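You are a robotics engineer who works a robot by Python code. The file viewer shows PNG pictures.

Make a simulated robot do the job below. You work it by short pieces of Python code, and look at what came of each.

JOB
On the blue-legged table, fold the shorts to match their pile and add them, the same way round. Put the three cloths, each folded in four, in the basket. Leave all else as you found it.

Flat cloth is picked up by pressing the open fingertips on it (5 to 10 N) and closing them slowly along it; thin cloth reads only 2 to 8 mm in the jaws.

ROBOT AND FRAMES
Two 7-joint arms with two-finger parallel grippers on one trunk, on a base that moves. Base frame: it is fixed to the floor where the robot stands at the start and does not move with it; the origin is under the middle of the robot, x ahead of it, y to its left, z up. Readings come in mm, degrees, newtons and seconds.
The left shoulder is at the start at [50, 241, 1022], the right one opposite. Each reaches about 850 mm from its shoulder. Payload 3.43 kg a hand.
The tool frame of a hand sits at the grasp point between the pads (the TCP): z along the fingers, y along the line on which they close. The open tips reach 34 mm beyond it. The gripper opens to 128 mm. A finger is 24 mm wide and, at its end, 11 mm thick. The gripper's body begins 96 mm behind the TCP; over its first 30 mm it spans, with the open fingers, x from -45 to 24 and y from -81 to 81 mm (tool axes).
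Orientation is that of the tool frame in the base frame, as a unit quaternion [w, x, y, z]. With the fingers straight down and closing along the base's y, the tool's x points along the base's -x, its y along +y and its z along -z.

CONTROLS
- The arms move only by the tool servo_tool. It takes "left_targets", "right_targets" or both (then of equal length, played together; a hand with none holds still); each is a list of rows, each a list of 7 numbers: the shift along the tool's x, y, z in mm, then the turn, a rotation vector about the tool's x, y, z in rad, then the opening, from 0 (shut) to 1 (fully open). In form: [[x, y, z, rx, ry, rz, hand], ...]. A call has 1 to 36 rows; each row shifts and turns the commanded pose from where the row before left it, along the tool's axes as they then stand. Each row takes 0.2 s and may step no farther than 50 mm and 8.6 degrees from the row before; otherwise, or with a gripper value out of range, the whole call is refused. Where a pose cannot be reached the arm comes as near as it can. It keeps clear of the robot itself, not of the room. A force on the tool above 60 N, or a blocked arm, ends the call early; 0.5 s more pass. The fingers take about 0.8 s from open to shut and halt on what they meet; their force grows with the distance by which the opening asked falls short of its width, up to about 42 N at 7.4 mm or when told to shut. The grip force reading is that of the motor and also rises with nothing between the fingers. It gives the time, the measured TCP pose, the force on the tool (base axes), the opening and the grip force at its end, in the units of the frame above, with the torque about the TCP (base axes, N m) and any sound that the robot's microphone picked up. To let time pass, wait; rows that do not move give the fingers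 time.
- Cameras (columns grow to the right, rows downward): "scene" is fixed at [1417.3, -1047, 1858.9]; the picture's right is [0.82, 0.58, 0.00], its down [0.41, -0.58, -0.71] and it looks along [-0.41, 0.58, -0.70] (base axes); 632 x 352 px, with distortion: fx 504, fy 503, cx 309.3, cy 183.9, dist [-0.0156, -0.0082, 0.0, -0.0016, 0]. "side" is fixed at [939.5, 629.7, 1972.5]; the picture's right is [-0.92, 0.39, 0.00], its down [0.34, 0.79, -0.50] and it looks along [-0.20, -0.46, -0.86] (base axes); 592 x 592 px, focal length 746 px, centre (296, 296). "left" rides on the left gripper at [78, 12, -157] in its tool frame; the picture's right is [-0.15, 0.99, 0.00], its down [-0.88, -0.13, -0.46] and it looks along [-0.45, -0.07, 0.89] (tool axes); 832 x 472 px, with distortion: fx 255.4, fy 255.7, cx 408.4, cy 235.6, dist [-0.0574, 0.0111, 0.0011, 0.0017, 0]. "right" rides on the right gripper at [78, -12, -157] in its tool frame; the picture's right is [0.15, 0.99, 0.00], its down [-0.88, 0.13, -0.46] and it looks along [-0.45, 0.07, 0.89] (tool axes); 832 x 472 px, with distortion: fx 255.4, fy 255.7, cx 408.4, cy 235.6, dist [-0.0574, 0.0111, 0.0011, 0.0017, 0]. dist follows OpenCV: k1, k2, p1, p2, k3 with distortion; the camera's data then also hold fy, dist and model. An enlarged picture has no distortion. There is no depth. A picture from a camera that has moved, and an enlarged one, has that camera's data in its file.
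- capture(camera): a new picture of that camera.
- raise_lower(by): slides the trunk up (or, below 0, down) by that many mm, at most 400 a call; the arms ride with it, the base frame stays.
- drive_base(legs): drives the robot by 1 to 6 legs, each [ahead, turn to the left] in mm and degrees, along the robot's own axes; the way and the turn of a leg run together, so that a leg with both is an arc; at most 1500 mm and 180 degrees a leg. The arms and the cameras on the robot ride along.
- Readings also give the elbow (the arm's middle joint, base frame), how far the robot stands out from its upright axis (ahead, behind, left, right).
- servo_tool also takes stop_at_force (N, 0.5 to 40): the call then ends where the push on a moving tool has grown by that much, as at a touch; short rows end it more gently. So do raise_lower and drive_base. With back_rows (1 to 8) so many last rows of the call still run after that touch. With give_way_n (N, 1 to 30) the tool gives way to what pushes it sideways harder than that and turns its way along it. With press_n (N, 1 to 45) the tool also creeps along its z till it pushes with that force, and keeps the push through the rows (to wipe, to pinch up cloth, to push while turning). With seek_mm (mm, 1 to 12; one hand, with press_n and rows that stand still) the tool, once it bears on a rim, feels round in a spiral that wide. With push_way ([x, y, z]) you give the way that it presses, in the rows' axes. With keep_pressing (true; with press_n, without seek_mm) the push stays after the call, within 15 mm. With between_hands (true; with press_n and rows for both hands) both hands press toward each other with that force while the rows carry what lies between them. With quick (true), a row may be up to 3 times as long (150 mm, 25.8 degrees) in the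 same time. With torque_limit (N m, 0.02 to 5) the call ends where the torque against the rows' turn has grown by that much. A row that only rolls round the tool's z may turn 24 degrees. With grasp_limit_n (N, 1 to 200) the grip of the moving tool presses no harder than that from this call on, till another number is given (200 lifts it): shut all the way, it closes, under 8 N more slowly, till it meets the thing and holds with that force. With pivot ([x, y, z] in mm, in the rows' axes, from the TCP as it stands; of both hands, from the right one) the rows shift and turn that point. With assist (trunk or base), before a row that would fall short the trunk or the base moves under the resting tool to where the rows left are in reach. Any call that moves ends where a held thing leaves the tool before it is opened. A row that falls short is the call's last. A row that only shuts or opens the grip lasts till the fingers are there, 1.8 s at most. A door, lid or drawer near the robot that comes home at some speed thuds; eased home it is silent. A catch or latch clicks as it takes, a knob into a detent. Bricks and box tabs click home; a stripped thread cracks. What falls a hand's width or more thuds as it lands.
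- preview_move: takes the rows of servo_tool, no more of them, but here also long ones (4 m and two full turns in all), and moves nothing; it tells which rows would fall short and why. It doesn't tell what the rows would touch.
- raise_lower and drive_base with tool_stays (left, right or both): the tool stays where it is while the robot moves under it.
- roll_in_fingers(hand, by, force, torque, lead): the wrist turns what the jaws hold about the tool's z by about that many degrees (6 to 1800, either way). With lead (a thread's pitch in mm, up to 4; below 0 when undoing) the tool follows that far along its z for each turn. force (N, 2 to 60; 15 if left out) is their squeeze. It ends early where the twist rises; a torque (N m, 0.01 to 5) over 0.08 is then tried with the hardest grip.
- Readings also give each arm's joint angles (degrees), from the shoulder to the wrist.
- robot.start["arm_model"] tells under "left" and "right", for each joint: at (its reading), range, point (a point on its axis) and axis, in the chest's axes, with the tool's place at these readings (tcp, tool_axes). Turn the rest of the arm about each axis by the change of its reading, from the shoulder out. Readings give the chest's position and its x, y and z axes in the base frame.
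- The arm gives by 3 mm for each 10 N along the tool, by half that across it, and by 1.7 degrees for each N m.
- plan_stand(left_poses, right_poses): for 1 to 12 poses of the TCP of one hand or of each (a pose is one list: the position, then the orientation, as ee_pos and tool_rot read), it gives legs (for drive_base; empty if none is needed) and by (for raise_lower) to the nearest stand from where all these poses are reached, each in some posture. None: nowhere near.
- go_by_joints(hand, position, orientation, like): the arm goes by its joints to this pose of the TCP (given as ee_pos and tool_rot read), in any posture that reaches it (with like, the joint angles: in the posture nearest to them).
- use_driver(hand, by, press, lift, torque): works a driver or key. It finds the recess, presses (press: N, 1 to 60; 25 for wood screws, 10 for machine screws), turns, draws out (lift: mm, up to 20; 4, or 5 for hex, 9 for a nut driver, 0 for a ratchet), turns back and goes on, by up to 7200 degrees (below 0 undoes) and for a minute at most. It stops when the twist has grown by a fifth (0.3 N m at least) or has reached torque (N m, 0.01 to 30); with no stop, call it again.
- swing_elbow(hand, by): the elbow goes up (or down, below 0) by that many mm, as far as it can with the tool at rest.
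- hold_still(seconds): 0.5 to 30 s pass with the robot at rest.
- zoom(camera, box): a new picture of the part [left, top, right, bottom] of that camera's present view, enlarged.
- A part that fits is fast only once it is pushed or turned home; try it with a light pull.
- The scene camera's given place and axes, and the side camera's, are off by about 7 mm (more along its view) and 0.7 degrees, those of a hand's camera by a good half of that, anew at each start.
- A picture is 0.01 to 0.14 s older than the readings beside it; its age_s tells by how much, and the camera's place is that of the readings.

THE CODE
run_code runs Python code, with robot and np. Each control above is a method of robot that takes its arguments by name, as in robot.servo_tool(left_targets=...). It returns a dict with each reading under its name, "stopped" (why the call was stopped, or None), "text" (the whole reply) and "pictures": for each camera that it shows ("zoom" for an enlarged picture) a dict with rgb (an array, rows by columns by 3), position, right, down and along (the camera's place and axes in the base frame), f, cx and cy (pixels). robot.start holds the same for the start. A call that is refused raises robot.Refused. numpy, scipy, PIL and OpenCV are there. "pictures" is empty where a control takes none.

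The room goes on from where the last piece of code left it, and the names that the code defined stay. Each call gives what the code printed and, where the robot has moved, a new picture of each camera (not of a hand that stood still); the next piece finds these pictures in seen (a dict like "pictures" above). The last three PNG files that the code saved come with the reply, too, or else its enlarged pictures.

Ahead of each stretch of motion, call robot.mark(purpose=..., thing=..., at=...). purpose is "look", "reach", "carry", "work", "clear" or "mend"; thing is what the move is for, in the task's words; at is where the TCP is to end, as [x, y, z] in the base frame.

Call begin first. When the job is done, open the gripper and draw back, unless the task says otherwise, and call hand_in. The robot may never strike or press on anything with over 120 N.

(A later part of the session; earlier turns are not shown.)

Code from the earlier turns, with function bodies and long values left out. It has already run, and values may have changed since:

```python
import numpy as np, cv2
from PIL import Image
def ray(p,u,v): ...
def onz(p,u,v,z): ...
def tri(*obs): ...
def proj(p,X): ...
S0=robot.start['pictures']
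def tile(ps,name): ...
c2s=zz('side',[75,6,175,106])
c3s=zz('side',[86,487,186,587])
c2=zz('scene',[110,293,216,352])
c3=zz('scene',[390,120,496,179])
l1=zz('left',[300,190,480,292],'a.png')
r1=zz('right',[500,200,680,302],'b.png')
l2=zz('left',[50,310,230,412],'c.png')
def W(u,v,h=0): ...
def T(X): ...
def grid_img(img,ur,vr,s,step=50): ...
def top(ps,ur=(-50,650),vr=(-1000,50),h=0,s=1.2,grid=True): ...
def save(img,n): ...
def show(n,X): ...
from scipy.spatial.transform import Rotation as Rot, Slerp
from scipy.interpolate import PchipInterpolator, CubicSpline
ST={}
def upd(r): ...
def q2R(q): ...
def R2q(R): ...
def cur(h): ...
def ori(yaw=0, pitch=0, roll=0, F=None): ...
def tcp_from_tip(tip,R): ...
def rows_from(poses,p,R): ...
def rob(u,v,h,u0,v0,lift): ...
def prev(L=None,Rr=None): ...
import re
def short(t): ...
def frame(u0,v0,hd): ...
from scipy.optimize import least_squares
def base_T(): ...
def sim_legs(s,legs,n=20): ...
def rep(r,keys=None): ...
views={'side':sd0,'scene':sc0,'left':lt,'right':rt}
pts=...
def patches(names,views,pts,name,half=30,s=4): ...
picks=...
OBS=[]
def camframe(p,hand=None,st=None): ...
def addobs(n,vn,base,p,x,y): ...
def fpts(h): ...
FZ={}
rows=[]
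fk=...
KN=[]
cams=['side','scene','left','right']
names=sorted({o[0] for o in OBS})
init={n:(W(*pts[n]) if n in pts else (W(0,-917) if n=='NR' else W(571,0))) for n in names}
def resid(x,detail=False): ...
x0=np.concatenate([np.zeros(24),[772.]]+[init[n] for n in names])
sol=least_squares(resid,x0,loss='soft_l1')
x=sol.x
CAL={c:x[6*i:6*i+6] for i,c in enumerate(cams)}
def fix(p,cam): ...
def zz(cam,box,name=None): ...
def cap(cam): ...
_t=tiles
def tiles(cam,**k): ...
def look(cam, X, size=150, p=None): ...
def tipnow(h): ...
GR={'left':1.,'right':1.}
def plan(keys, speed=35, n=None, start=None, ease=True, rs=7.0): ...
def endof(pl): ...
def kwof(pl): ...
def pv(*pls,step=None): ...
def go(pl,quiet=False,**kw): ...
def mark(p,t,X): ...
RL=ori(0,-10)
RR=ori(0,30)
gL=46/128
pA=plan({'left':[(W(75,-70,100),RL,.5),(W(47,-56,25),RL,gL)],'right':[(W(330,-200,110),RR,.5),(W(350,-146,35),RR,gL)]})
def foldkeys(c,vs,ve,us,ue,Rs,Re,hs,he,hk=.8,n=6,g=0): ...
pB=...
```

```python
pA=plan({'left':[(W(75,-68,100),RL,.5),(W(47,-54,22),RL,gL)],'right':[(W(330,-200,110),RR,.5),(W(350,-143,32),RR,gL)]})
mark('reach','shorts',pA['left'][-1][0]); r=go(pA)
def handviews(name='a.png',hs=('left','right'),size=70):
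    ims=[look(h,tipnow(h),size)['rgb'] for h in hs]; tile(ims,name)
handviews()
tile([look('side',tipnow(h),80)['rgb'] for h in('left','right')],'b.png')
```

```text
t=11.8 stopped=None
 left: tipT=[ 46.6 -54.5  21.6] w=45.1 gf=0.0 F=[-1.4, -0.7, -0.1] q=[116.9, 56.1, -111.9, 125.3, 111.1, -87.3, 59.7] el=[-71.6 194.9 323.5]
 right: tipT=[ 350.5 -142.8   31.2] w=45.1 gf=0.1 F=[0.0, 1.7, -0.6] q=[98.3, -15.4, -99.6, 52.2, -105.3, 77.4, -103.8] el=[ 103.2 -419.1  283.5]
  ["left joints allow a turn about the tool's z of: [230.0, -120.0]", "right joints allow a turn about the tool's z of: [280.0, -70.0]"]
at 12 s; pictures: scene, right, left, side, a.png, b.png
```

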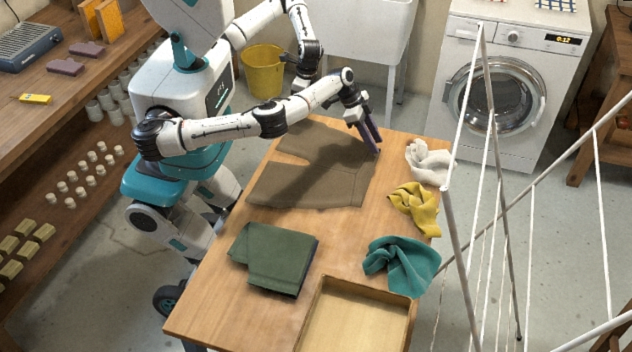

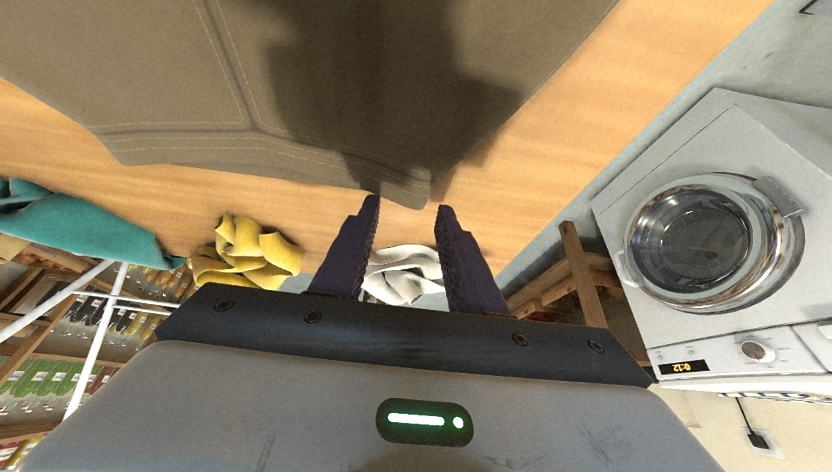

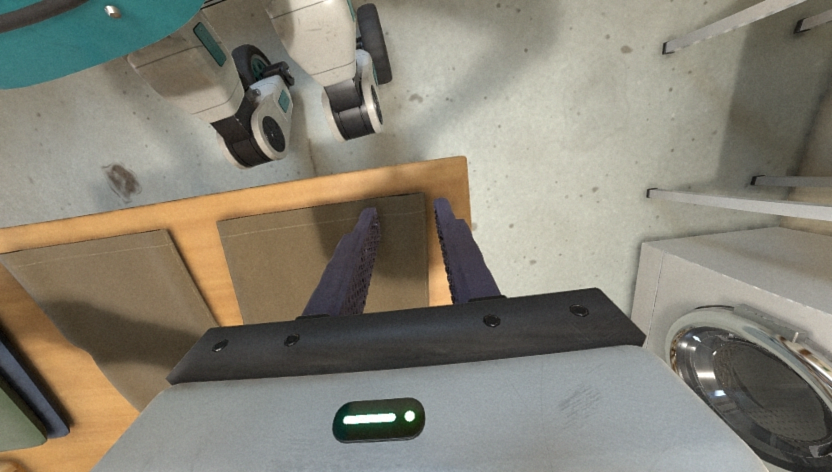

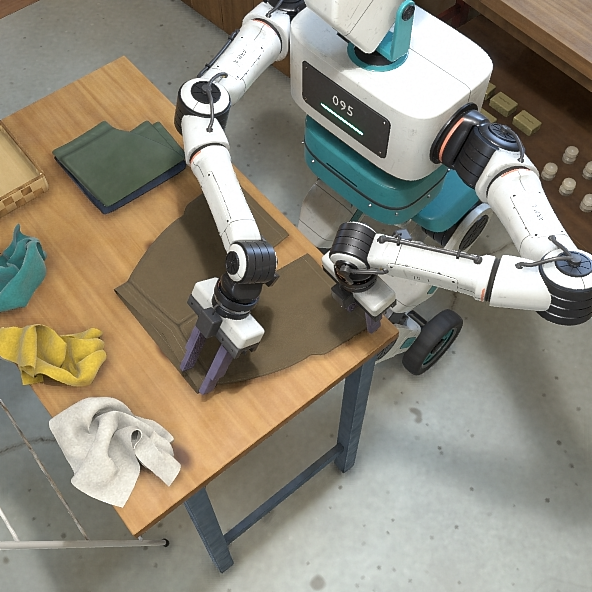

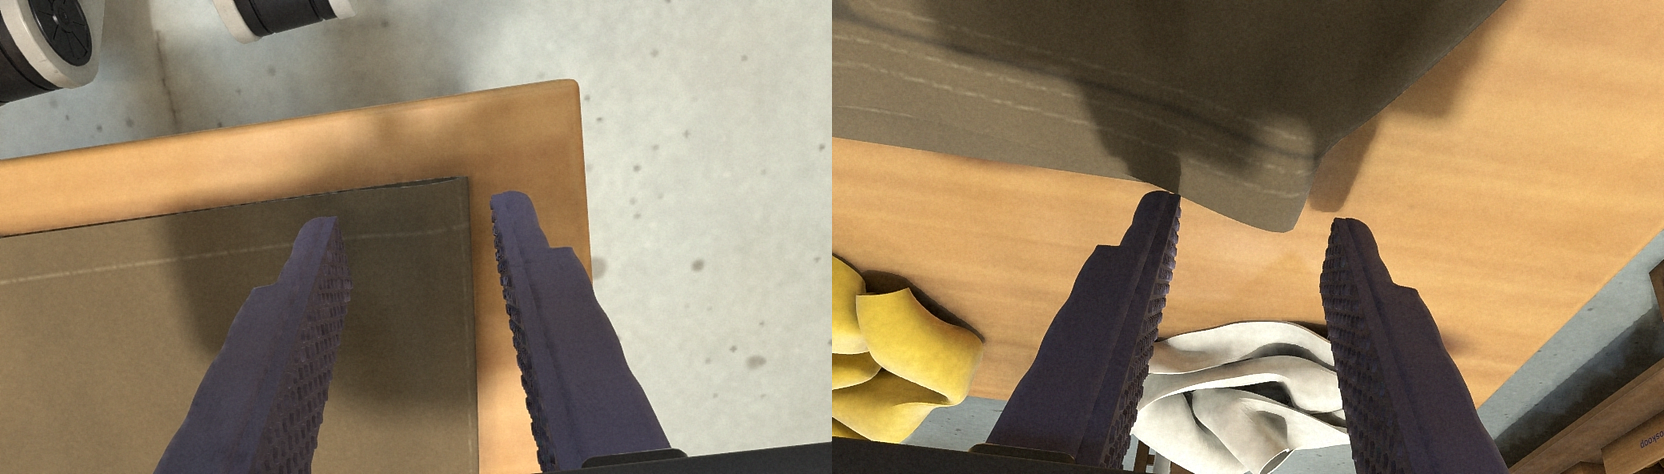

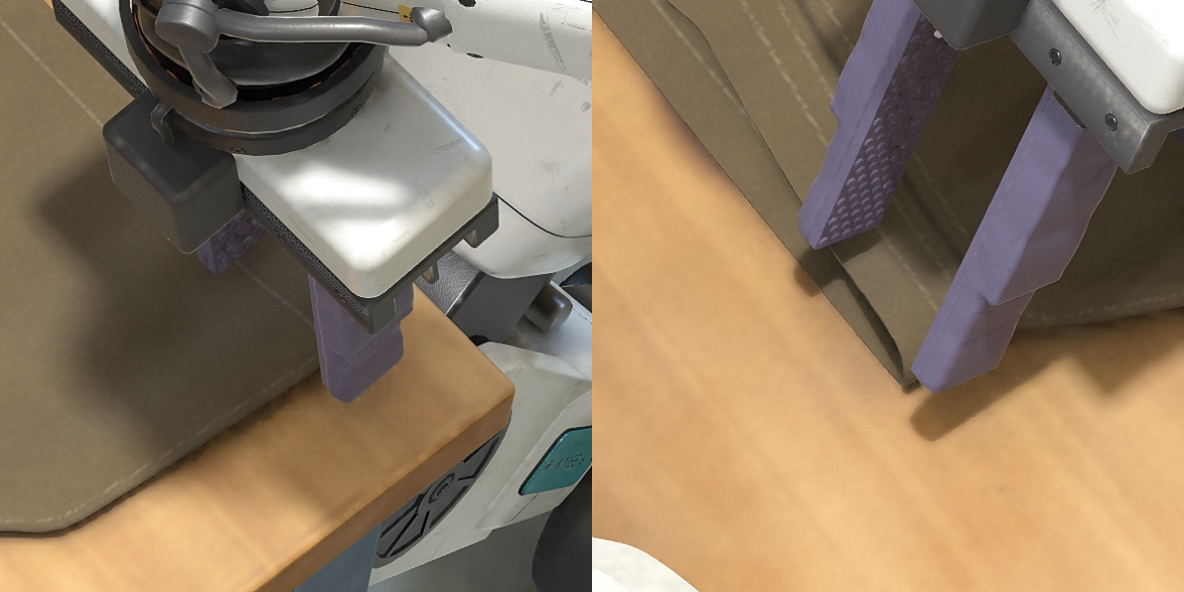

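```python
p=plan({'left':[(W(47,-54,6),RL,gL)],'right':[(W(348,-143,10),RR,gL)]},n=3)
mark('reach','shorts',p['left'][-1][0]); r=go(p)
def still(g): return [0,0,0,0,0,0,float(g)]
rows=[still(gL)]*3
r=rep(robot.servo_tool(left_targets=rows,right_targets=rows,press_n=7,push_way=[0.17,0,0.98])); print(r['text'][-600:])
handviews()
```

```text
t=12.9 stopped=None
 left: tipT=[ 47.5 -53.9   7. ] w=45.1 gf=0.0 F=[-1.5, -0.2, 2.5] q=[114.8, 55.9, -112.8, 124.9, 109.3, -85.9, 59.3] el=[-68.4 195.  316.5]
 right: tipT=[ 348.  -143.1   11.2] w=45.1 gf=0.0 F=[-0.6, 2.5, 4.0] q=[96.7, -14.6, -101.2, 54.8, -107.1, 75.6, -101.5] el=[ 105.9 -424.   274.5]
  ["left joints allow a turn about the tool's z of: [230.0, -120.0]", "right joints allow a turn about the tool's z of: [280.0, -70.0]"]
t=13.6 stopped=None
 left: tipT=[ 47.3 -54.1   6.5] w=44.8 gf=0.0 F=[-0.6, 1.1, 7.3] q=[114.7, 56.2, -112.7, 125.2, 109.0, -85.7, 59.4] el=[-69.4 195.3 316.5]
 right: tipT=[ 348.3 -143.1   10.9] w=45.1 gf=0.4 F=[-1.2, 2.4, 6.4] q=[96.5, -14.8, -101.3, 54.4, -107.0, 75.6, -101.7] el=[ 106.2 -423.1  274.5]
force: [-0.57, 2.78, 5.46]
right_torque: [-0.71, 0.12, -0.18]
right_width: 45.1
right_gripper_force: 0.4
right_joint angles: [96.5, -14.8, -101.3, 54.4, -107.0, 75.6, -101.7]
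right_elbow: [740.0, -251.0, 1052.0]
left joints allow a turn about the tool's z of: [230.0, -120.0]
right joints allow a turn about the tool's z of: [280.0, -70.0]
trunk travel left (down, up): [-193.0, 208.0]
robot x, y, heading: [370.7, -243.0, 21.7]
stands out: [620.0, 280.0, 550.0, 300.0]
chest position: [367.4, -244.5, 1022.1]
chest axes: [[0.9297, 0.3682, 0.0009], [-0.3682, 0.9297, 0.0002], [-0.0007, -0.0005, 1.0]]
at 14 s; pictures: scene, right, left, side, a.png
```

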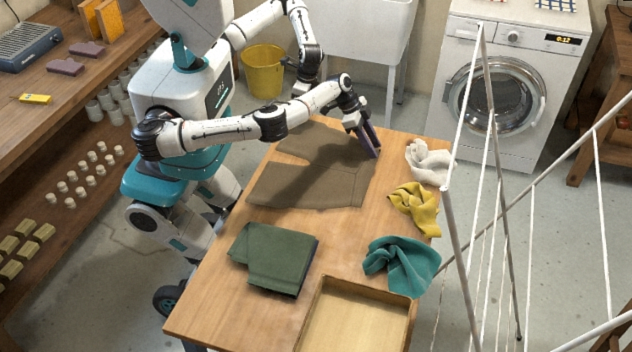

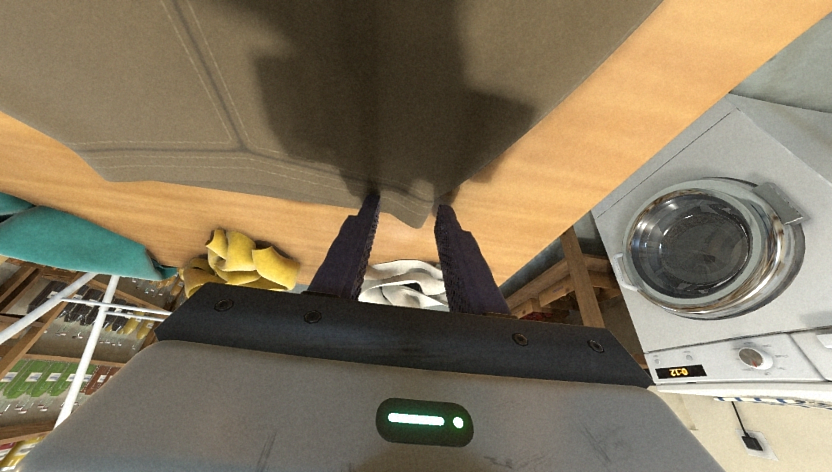

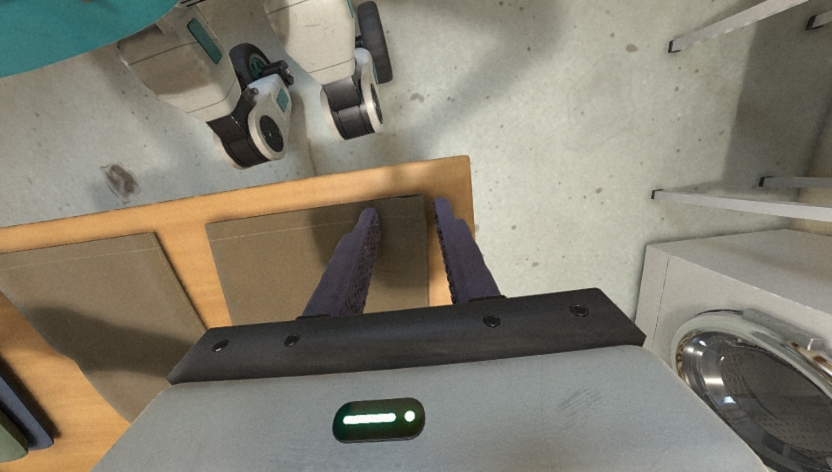

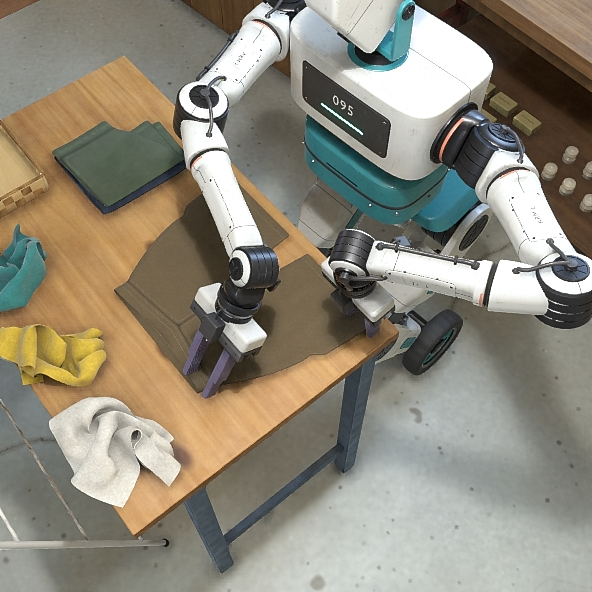

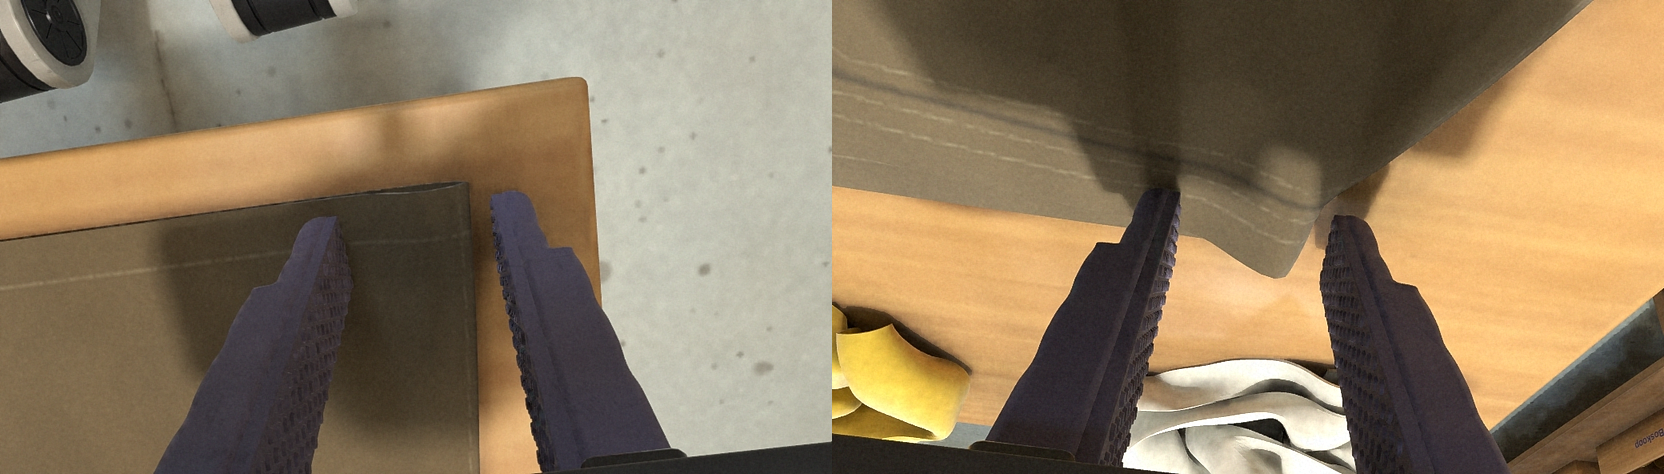

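```python
rows=[still(g) for g in np.linspace(gL,0,7)[1:]]+[still(0)]*2
r=rep(robot.servo_tool(left_targets=rows,right_targets=rows,press_n=7,push_way=[0.17,0,0.98])); GR.update(left=0,right=0)
handviews()
tile([look('side',tipnow(h),80)['rgb'] for h in('left','right')],'b.png')
```

```text
t=21.4 stopped=None
 left: tipT=[ 47.3 -54.7   6.7] w=8.4 gf=9.8 F=[1.1, -3.3, 7.1] q=[114.7, 56.4, -112.5, 125.4, 108.8, -85.6, 59.4] el=[-70.1 196.5 315.5]
 right: tipT=[ 347.8 -143.1   10.9] w=7.7 gf=5.8 F=[-1.7, 1.3, 6.8] q=[96.5, -15.0, -101.3, 54.0, -107.0, 75.7, -101.7] el=[ 105.5 -421.8  274.5]
at 21 s; pictures: scene, right, left, side, a.png, b.png
```

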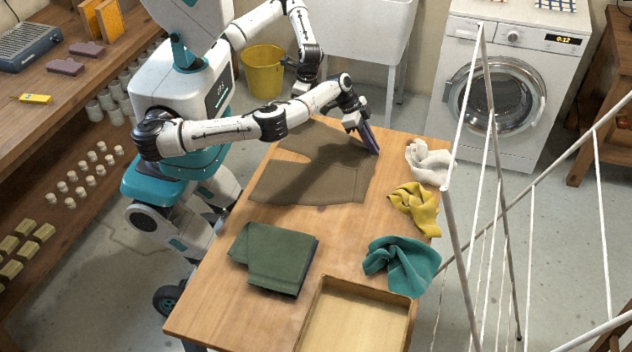

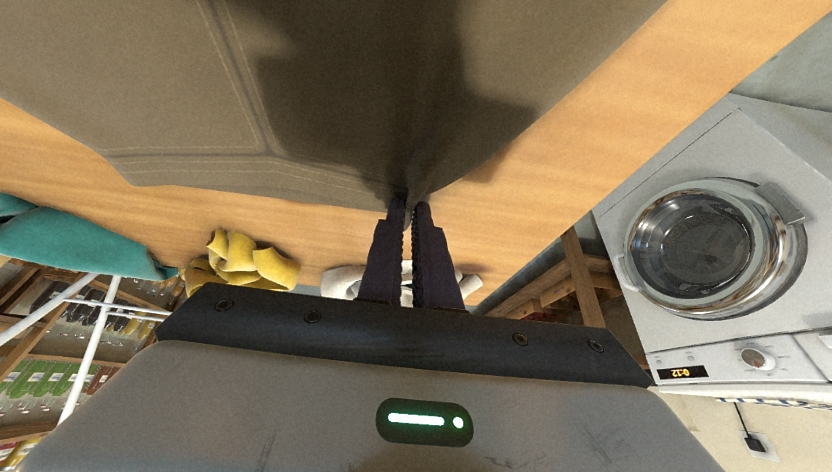

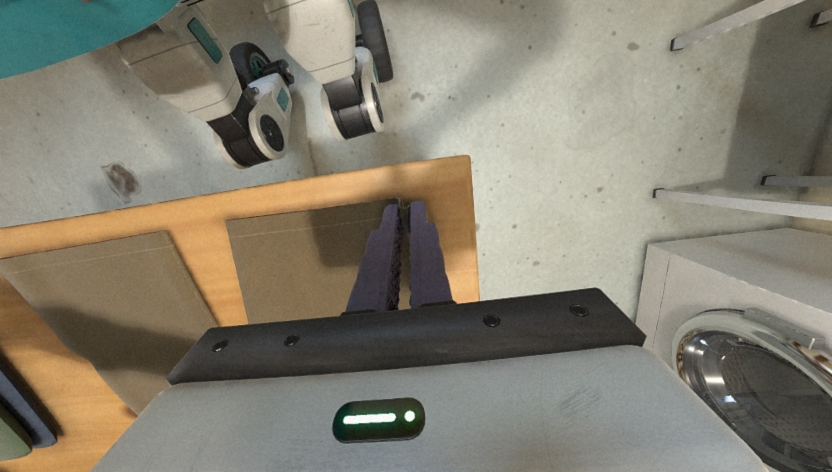

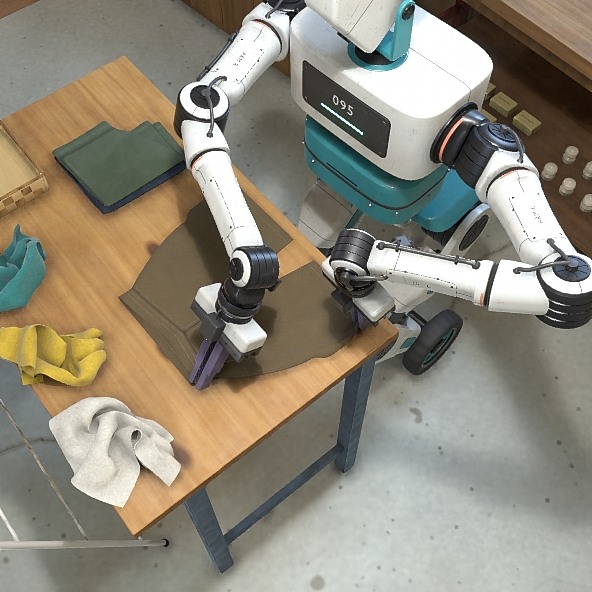

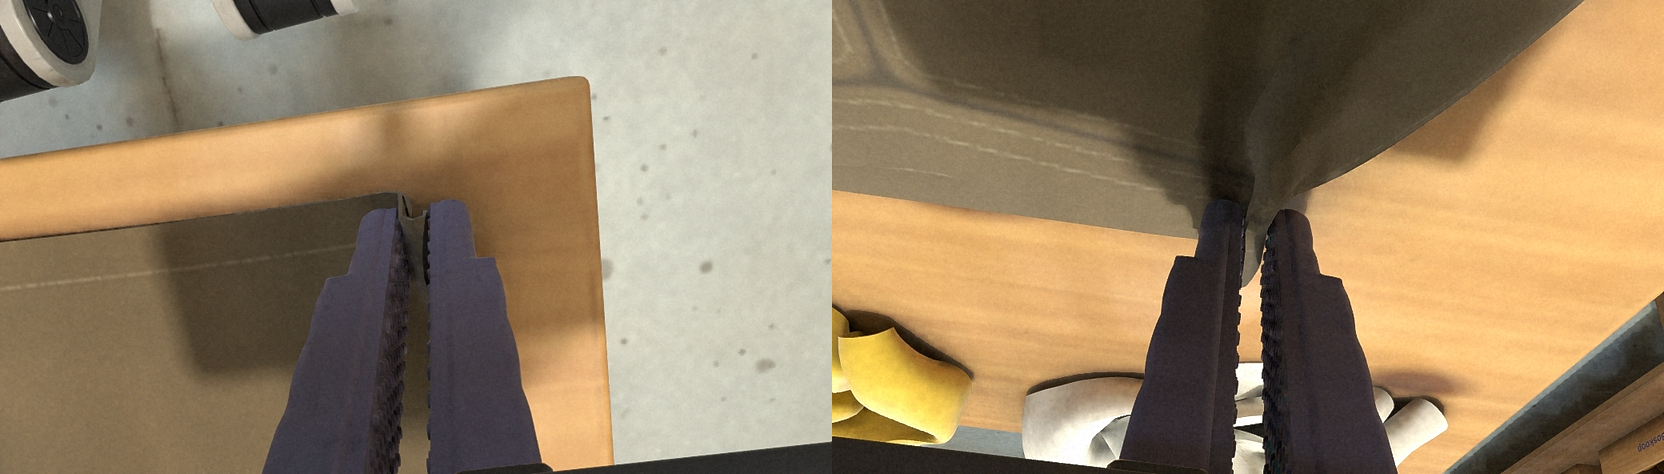

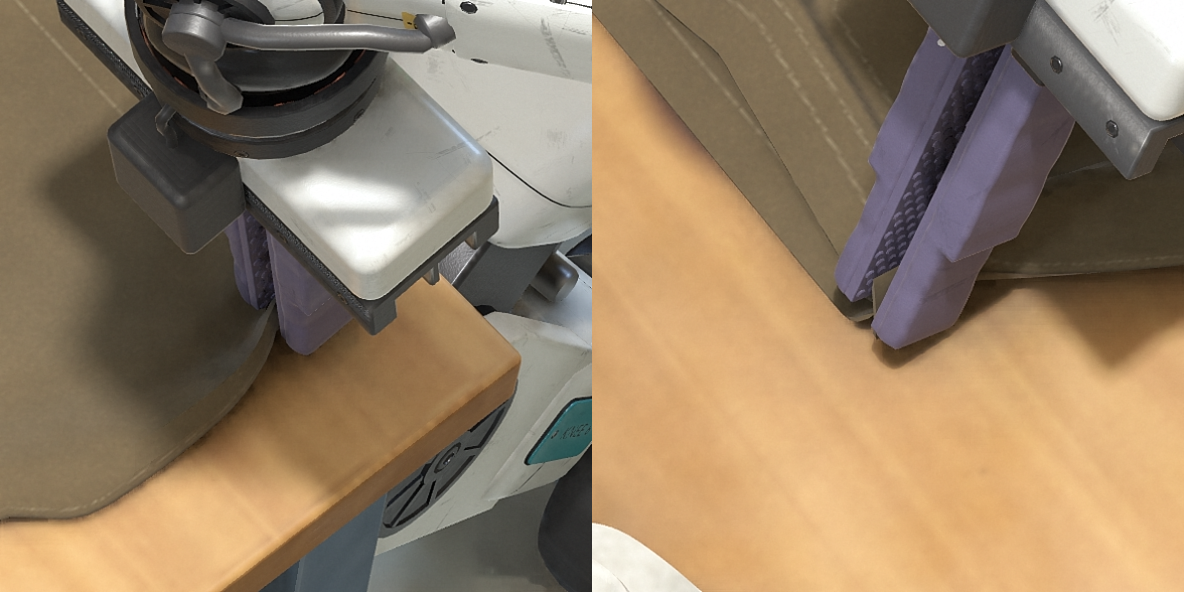

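```python
def both(ur=(-30,450),vr=(-560,20),h=5,s=1.4,name='a.png'):
    a=top(tiles('side',ur=ur,vr=vr),ur=ur,vr=vr,h=h,s=s); b=top(tiles('scene',ur=ur,vr=vr),ur=ur,vr=vr,h=h,s=s)
    save(np.hstack([a,b]),name)
both(h=7)
```

```text
at 21 s; pictures: a.png
```

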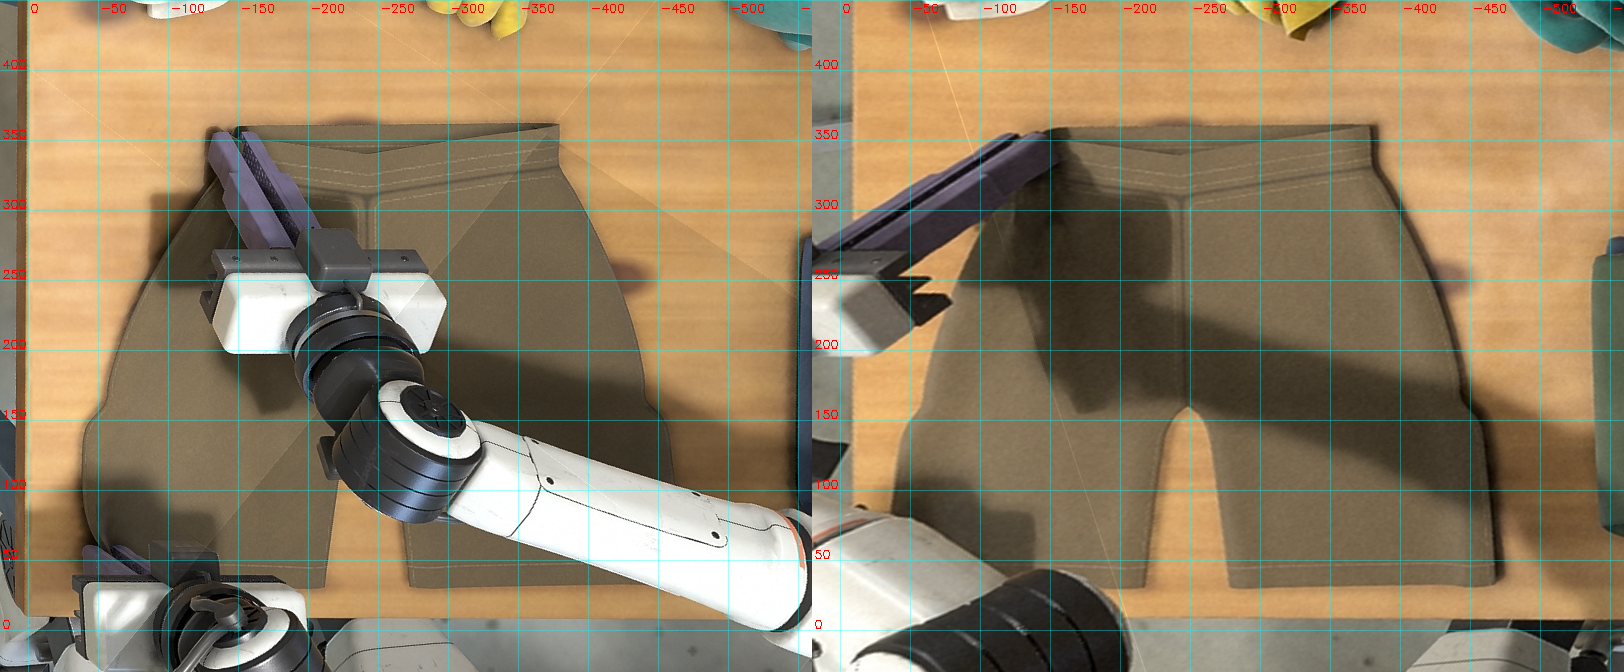

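```python
for rl in (10,0,-6):
    pB=plan({'left':foldkeys(0,-54.5,-422,47,47,RL,ori(0,-10,rl),7,18),'right':foldkeys(0,-143,-337,348,348,RR,ori(0,30,max(rl,0)),11,22)},speed=30)
    print(rl,pv(pB))
```

```text
10 [[20] rows->20] left hand would fall short: row 18, 19, 20 (row 18: the arm would meet the robot's body; short by 19.0 mm and 0.0 degrees; no clear posture reaches the last pose from here)
0 [[20] rows->20] every row is in reach
-6 [[20] rows->20] every row is in reach
at 21 s; pictures: scene, side
```

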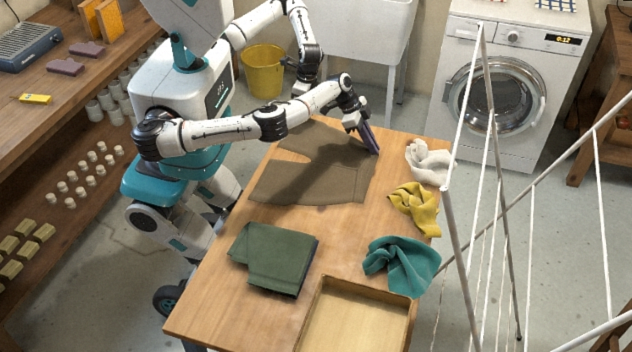

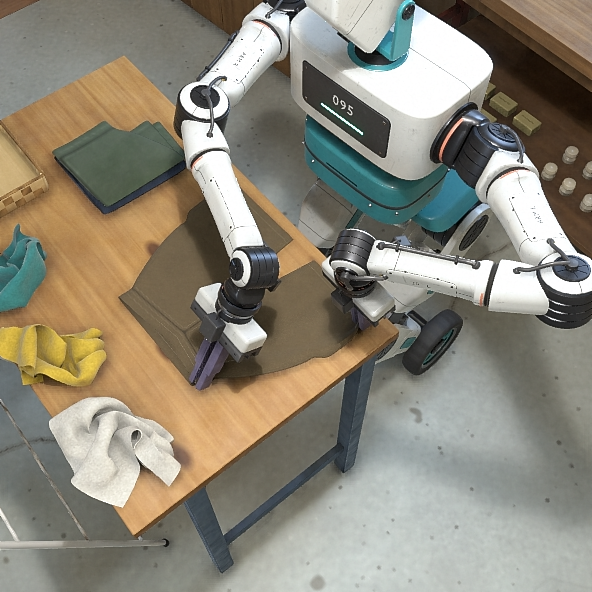

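```python
r=rep(robot.servo_tool(left_targets=[still(0)]*2,right_targets=[still(0)]*2))
if min(ST['left_gripper_force'],ST['right_gripper_force'])>15:
    pB=plan({'left':foldkeys(0,-54.5,-420,47,47,RL,ori(0,-10,0),7,22),'right':foldkeys(0,-143,-337,348,348,RR,ori(0,30,8),11,26)},speed=28)
    print(pv(pB))
    mark('work','shorts',pB['left'][-1][0]); r=go(pB)
    handviews('b.png'); both(h=10)
```

```text
t=21.9 stopped=None
 left: tipT=[ 47.3 -54.7   6.7] w=8.4 gf=10.2 F=[1.2, -3.3, 7.2] q=[114.7, 56.4, -112.5, 125.4, 108.8, -85.6, 59.4] el=[-70.1 196.5 315.5]
 right: tipT=[ 347.8 -143.1   10.9] w=7.7 gf=5.8 F=[-1.7, 1.3, 6.8] q=[96.5, -15.0, -101.3, 54.0, -107.0, 75.7, -101.7] el=[ 105.5 -421.8  274.5]
at 22 s; pictures: scene, side
```

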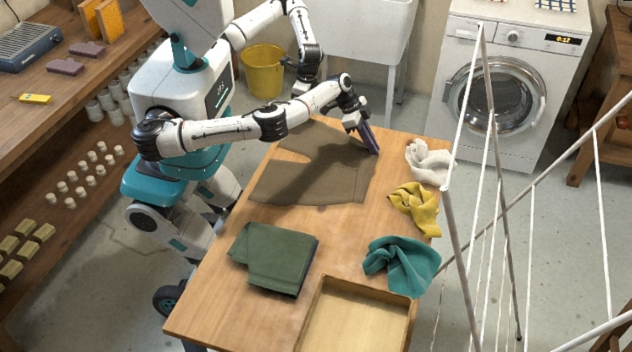

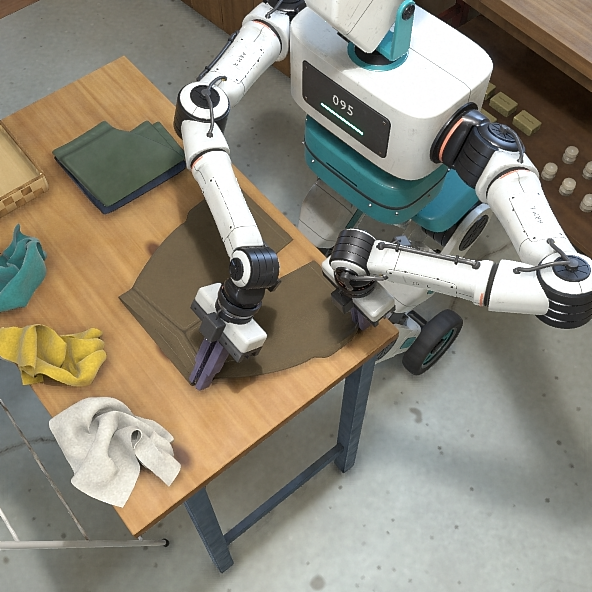

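```python
pB=plan({'left':foldkeys(0,-54.5,-420,47,47,RL,ori(0,-10,0),7,22),'right':foldkeys(0,-143,-337,348,348,RR,ori(0,30,8),11,26)},speed=28)
t=pv(pB); print(t)
if 'every row' in t:
    mark('work','shorts',pB['left'][-1][0]); r=go(pB)
    handviews('b.png'); both(h=10)
```

```text
[[21] rows->21] every row is in reach
t=26.6 stopped=None
 left: tipT=[  45.3 -418.6   16.2] w=3.5 gf=41.3 F=[0.6, 0.7, 2.4] q=[114.8, -13.7, -105.4, 85.4, 127.8, -73.7, 83.4] el=[  58.5 -133.6  364.5]
 right: tipT=[ 349.4 -337.3   22.8] w=4.5 gf=41.9 F=[0.5, -0.1, -0.7] q=[98.8, 28.3, -99.4, 97.8, -111.0, 69.7, -98.1] el=[ 112.7 -651.3  284.5]
  ["left joints allow a turn about the tool's z of: [260.0, -30.0]", "right joints allow a turn about the tool's z of: [300.0, -80.0]"]
at 27 s; pictures: scene, right, left, side, b.png, a.png
```

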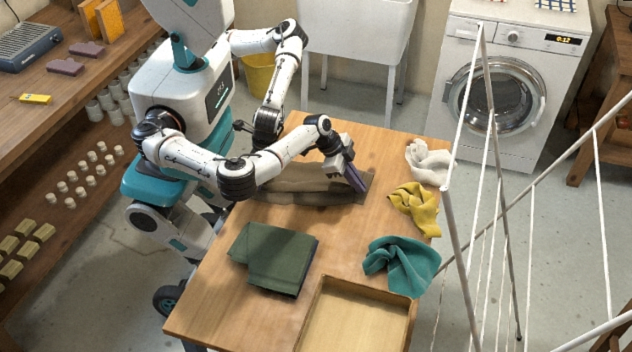

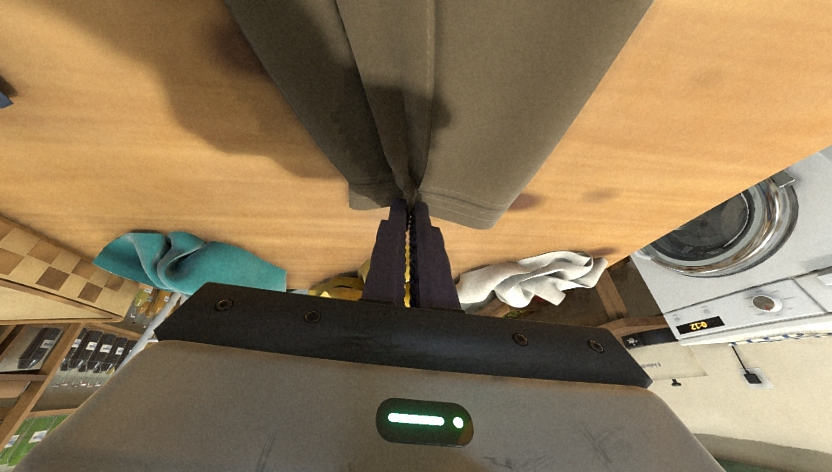

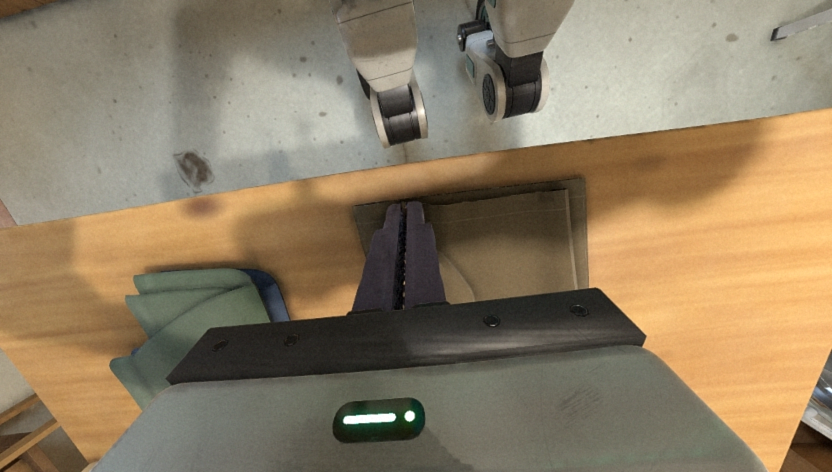

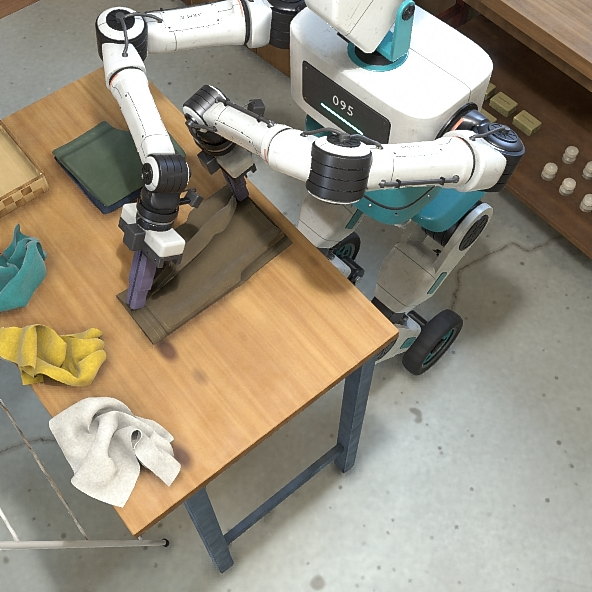

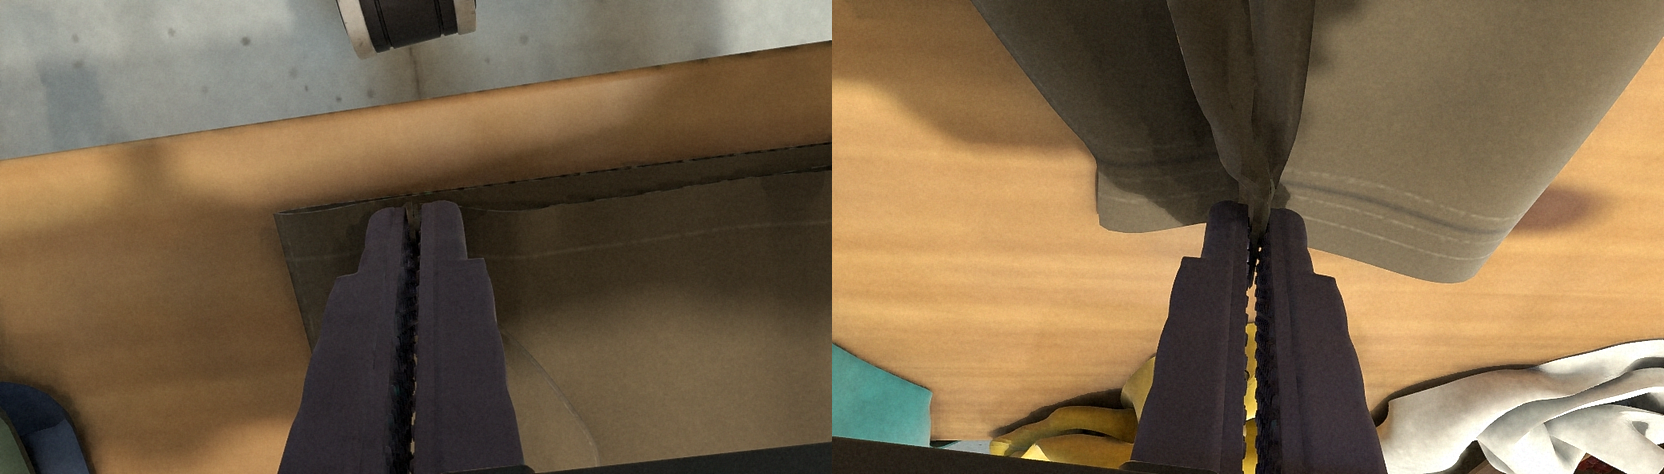

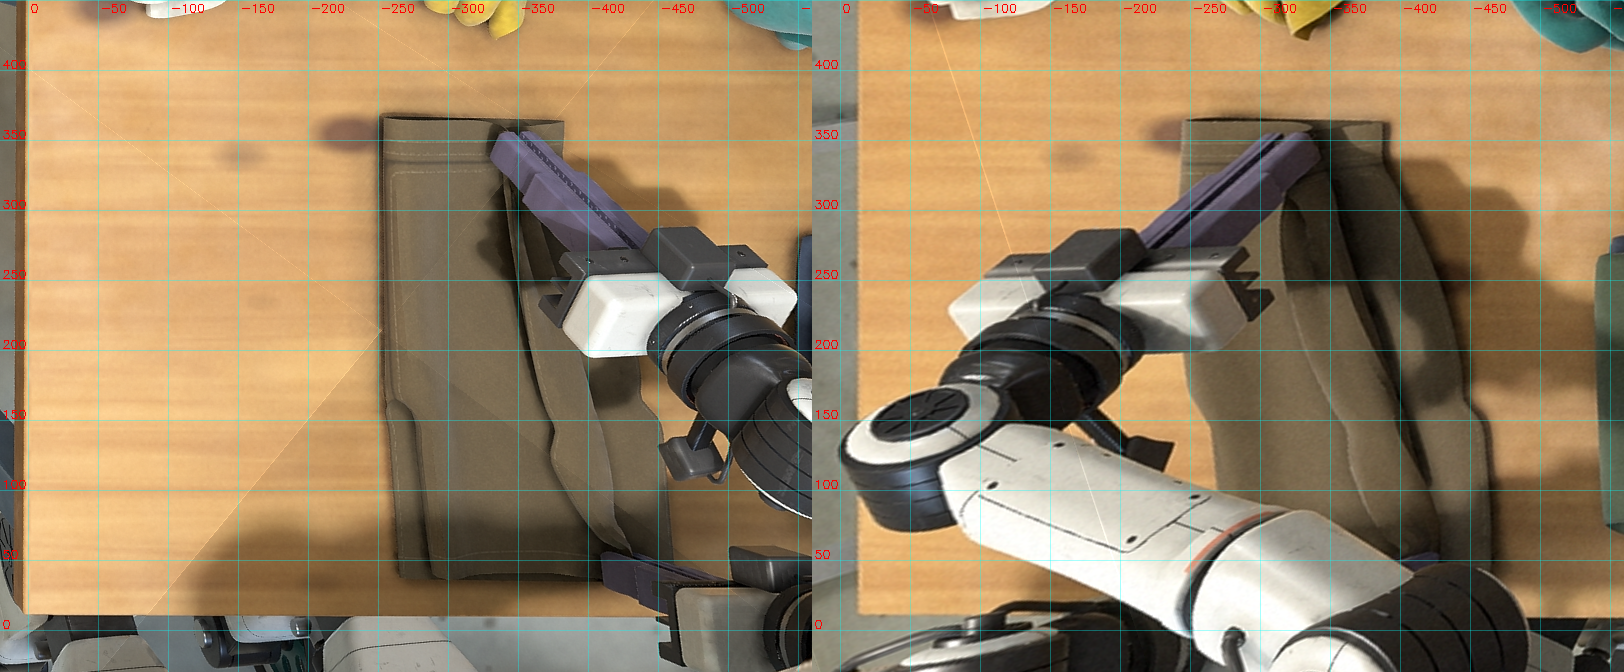

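```python
g=24/128
tl,tr=T(tipnow('left')),T(tipnow('right'))
p0={h:[(*cur(h)[:2],g)] for h in('left','right')}
st={h:(tipnow(h),cur(h)[1],g) for h in p0}
p1=plan({'left':[(W(46,-445,19),ori(0,-10,-5),g),(W(46,-468,28),ori(0,-10,-12),g),(W(52,-470,75),ori(0,-10,-18),g)],
         'right':[(W(349,-362,24),ori(0,30,6),g),(W(349,-386,32),ori(0,30,4),g),(W(345,-400,80),ori(0,30,0),g)]},speed=14,start=st)
pl={h:p0[h]+p1[h] for h in p0}
t=pv(pl); print(t)
if 'every row' in t:
    mark('clear','shorts',pl['left'][-1][0]); r=go(pl)
    both(h=10)
```

```text
[[11] rows->11] every row is in reach
t=34.2 stopped=None
 left: tipT=[  51.9 -470.    75.2] w=24.5 gf=0.1 F=[-0.9, -0.4, -0.9] q=[114.5, -5.6, -97.9, 89.8, 127.2, -63.5, 81.1] el=[ 62.7 -91.1 368.5]
 right: tipT=[ 344.9 -400.2   79.2] w=24.5 gf=0.1 F=[0.5, 2.0, -0.4] q=[106.5, 34.1, -98.6, 101.5, -105.7, 78.5, -105.2] el=[  93.4 -681.1  317.5]
  ["left joints allow a turn about the tool's z of: [260.0, -110.0]", "right joints allow a turn about the tool's z of: [300.0, -70.0]"]
at 34 s; pictures: scene, right, left, side, a.png
```

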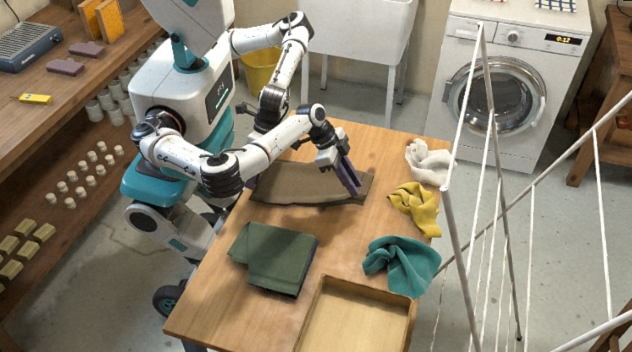

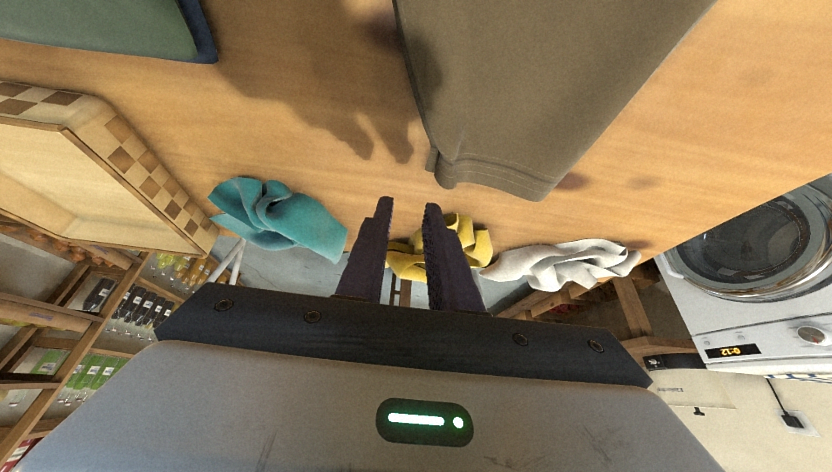

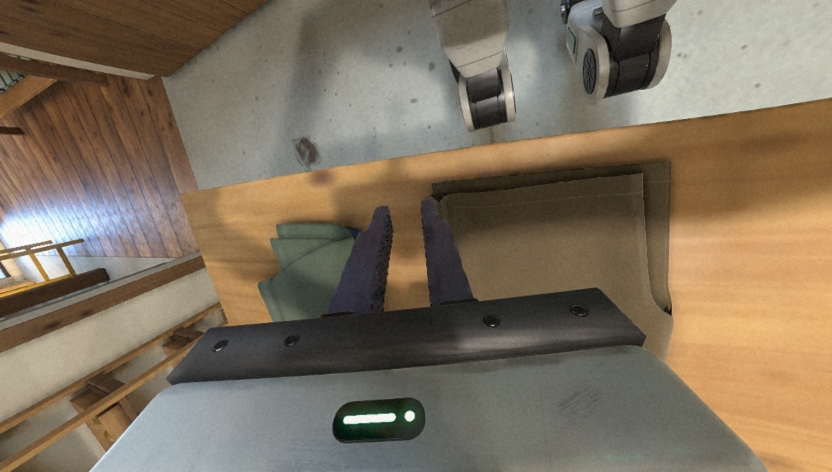

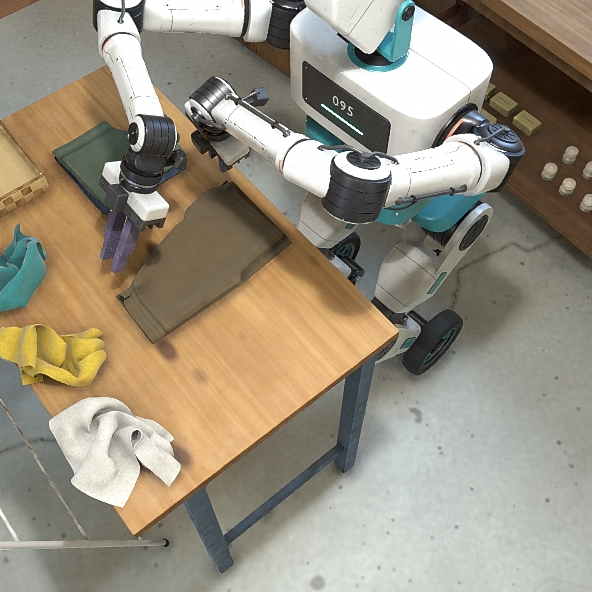

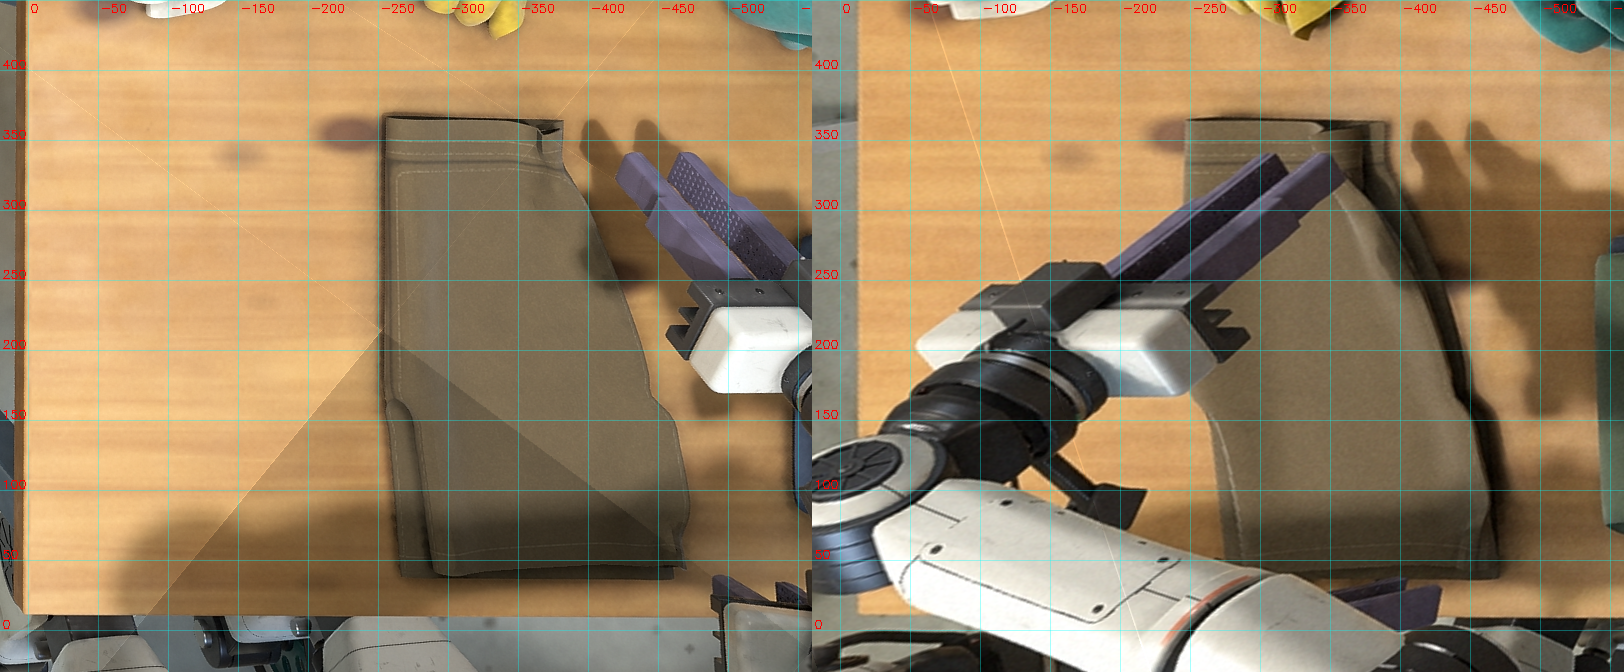

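```python
tile([look('side',W(350,-330,10),70)['rgb'],look('side',W(70,-430,10),70)['rgb']],'a.png')
tile([look('scene',W(250,-370,10),90)['rgb'],look('right',W(340,-340,10),60)['rgb']],'b.png')
```

```text
at 34 s; pictures: a.png, b.png
```

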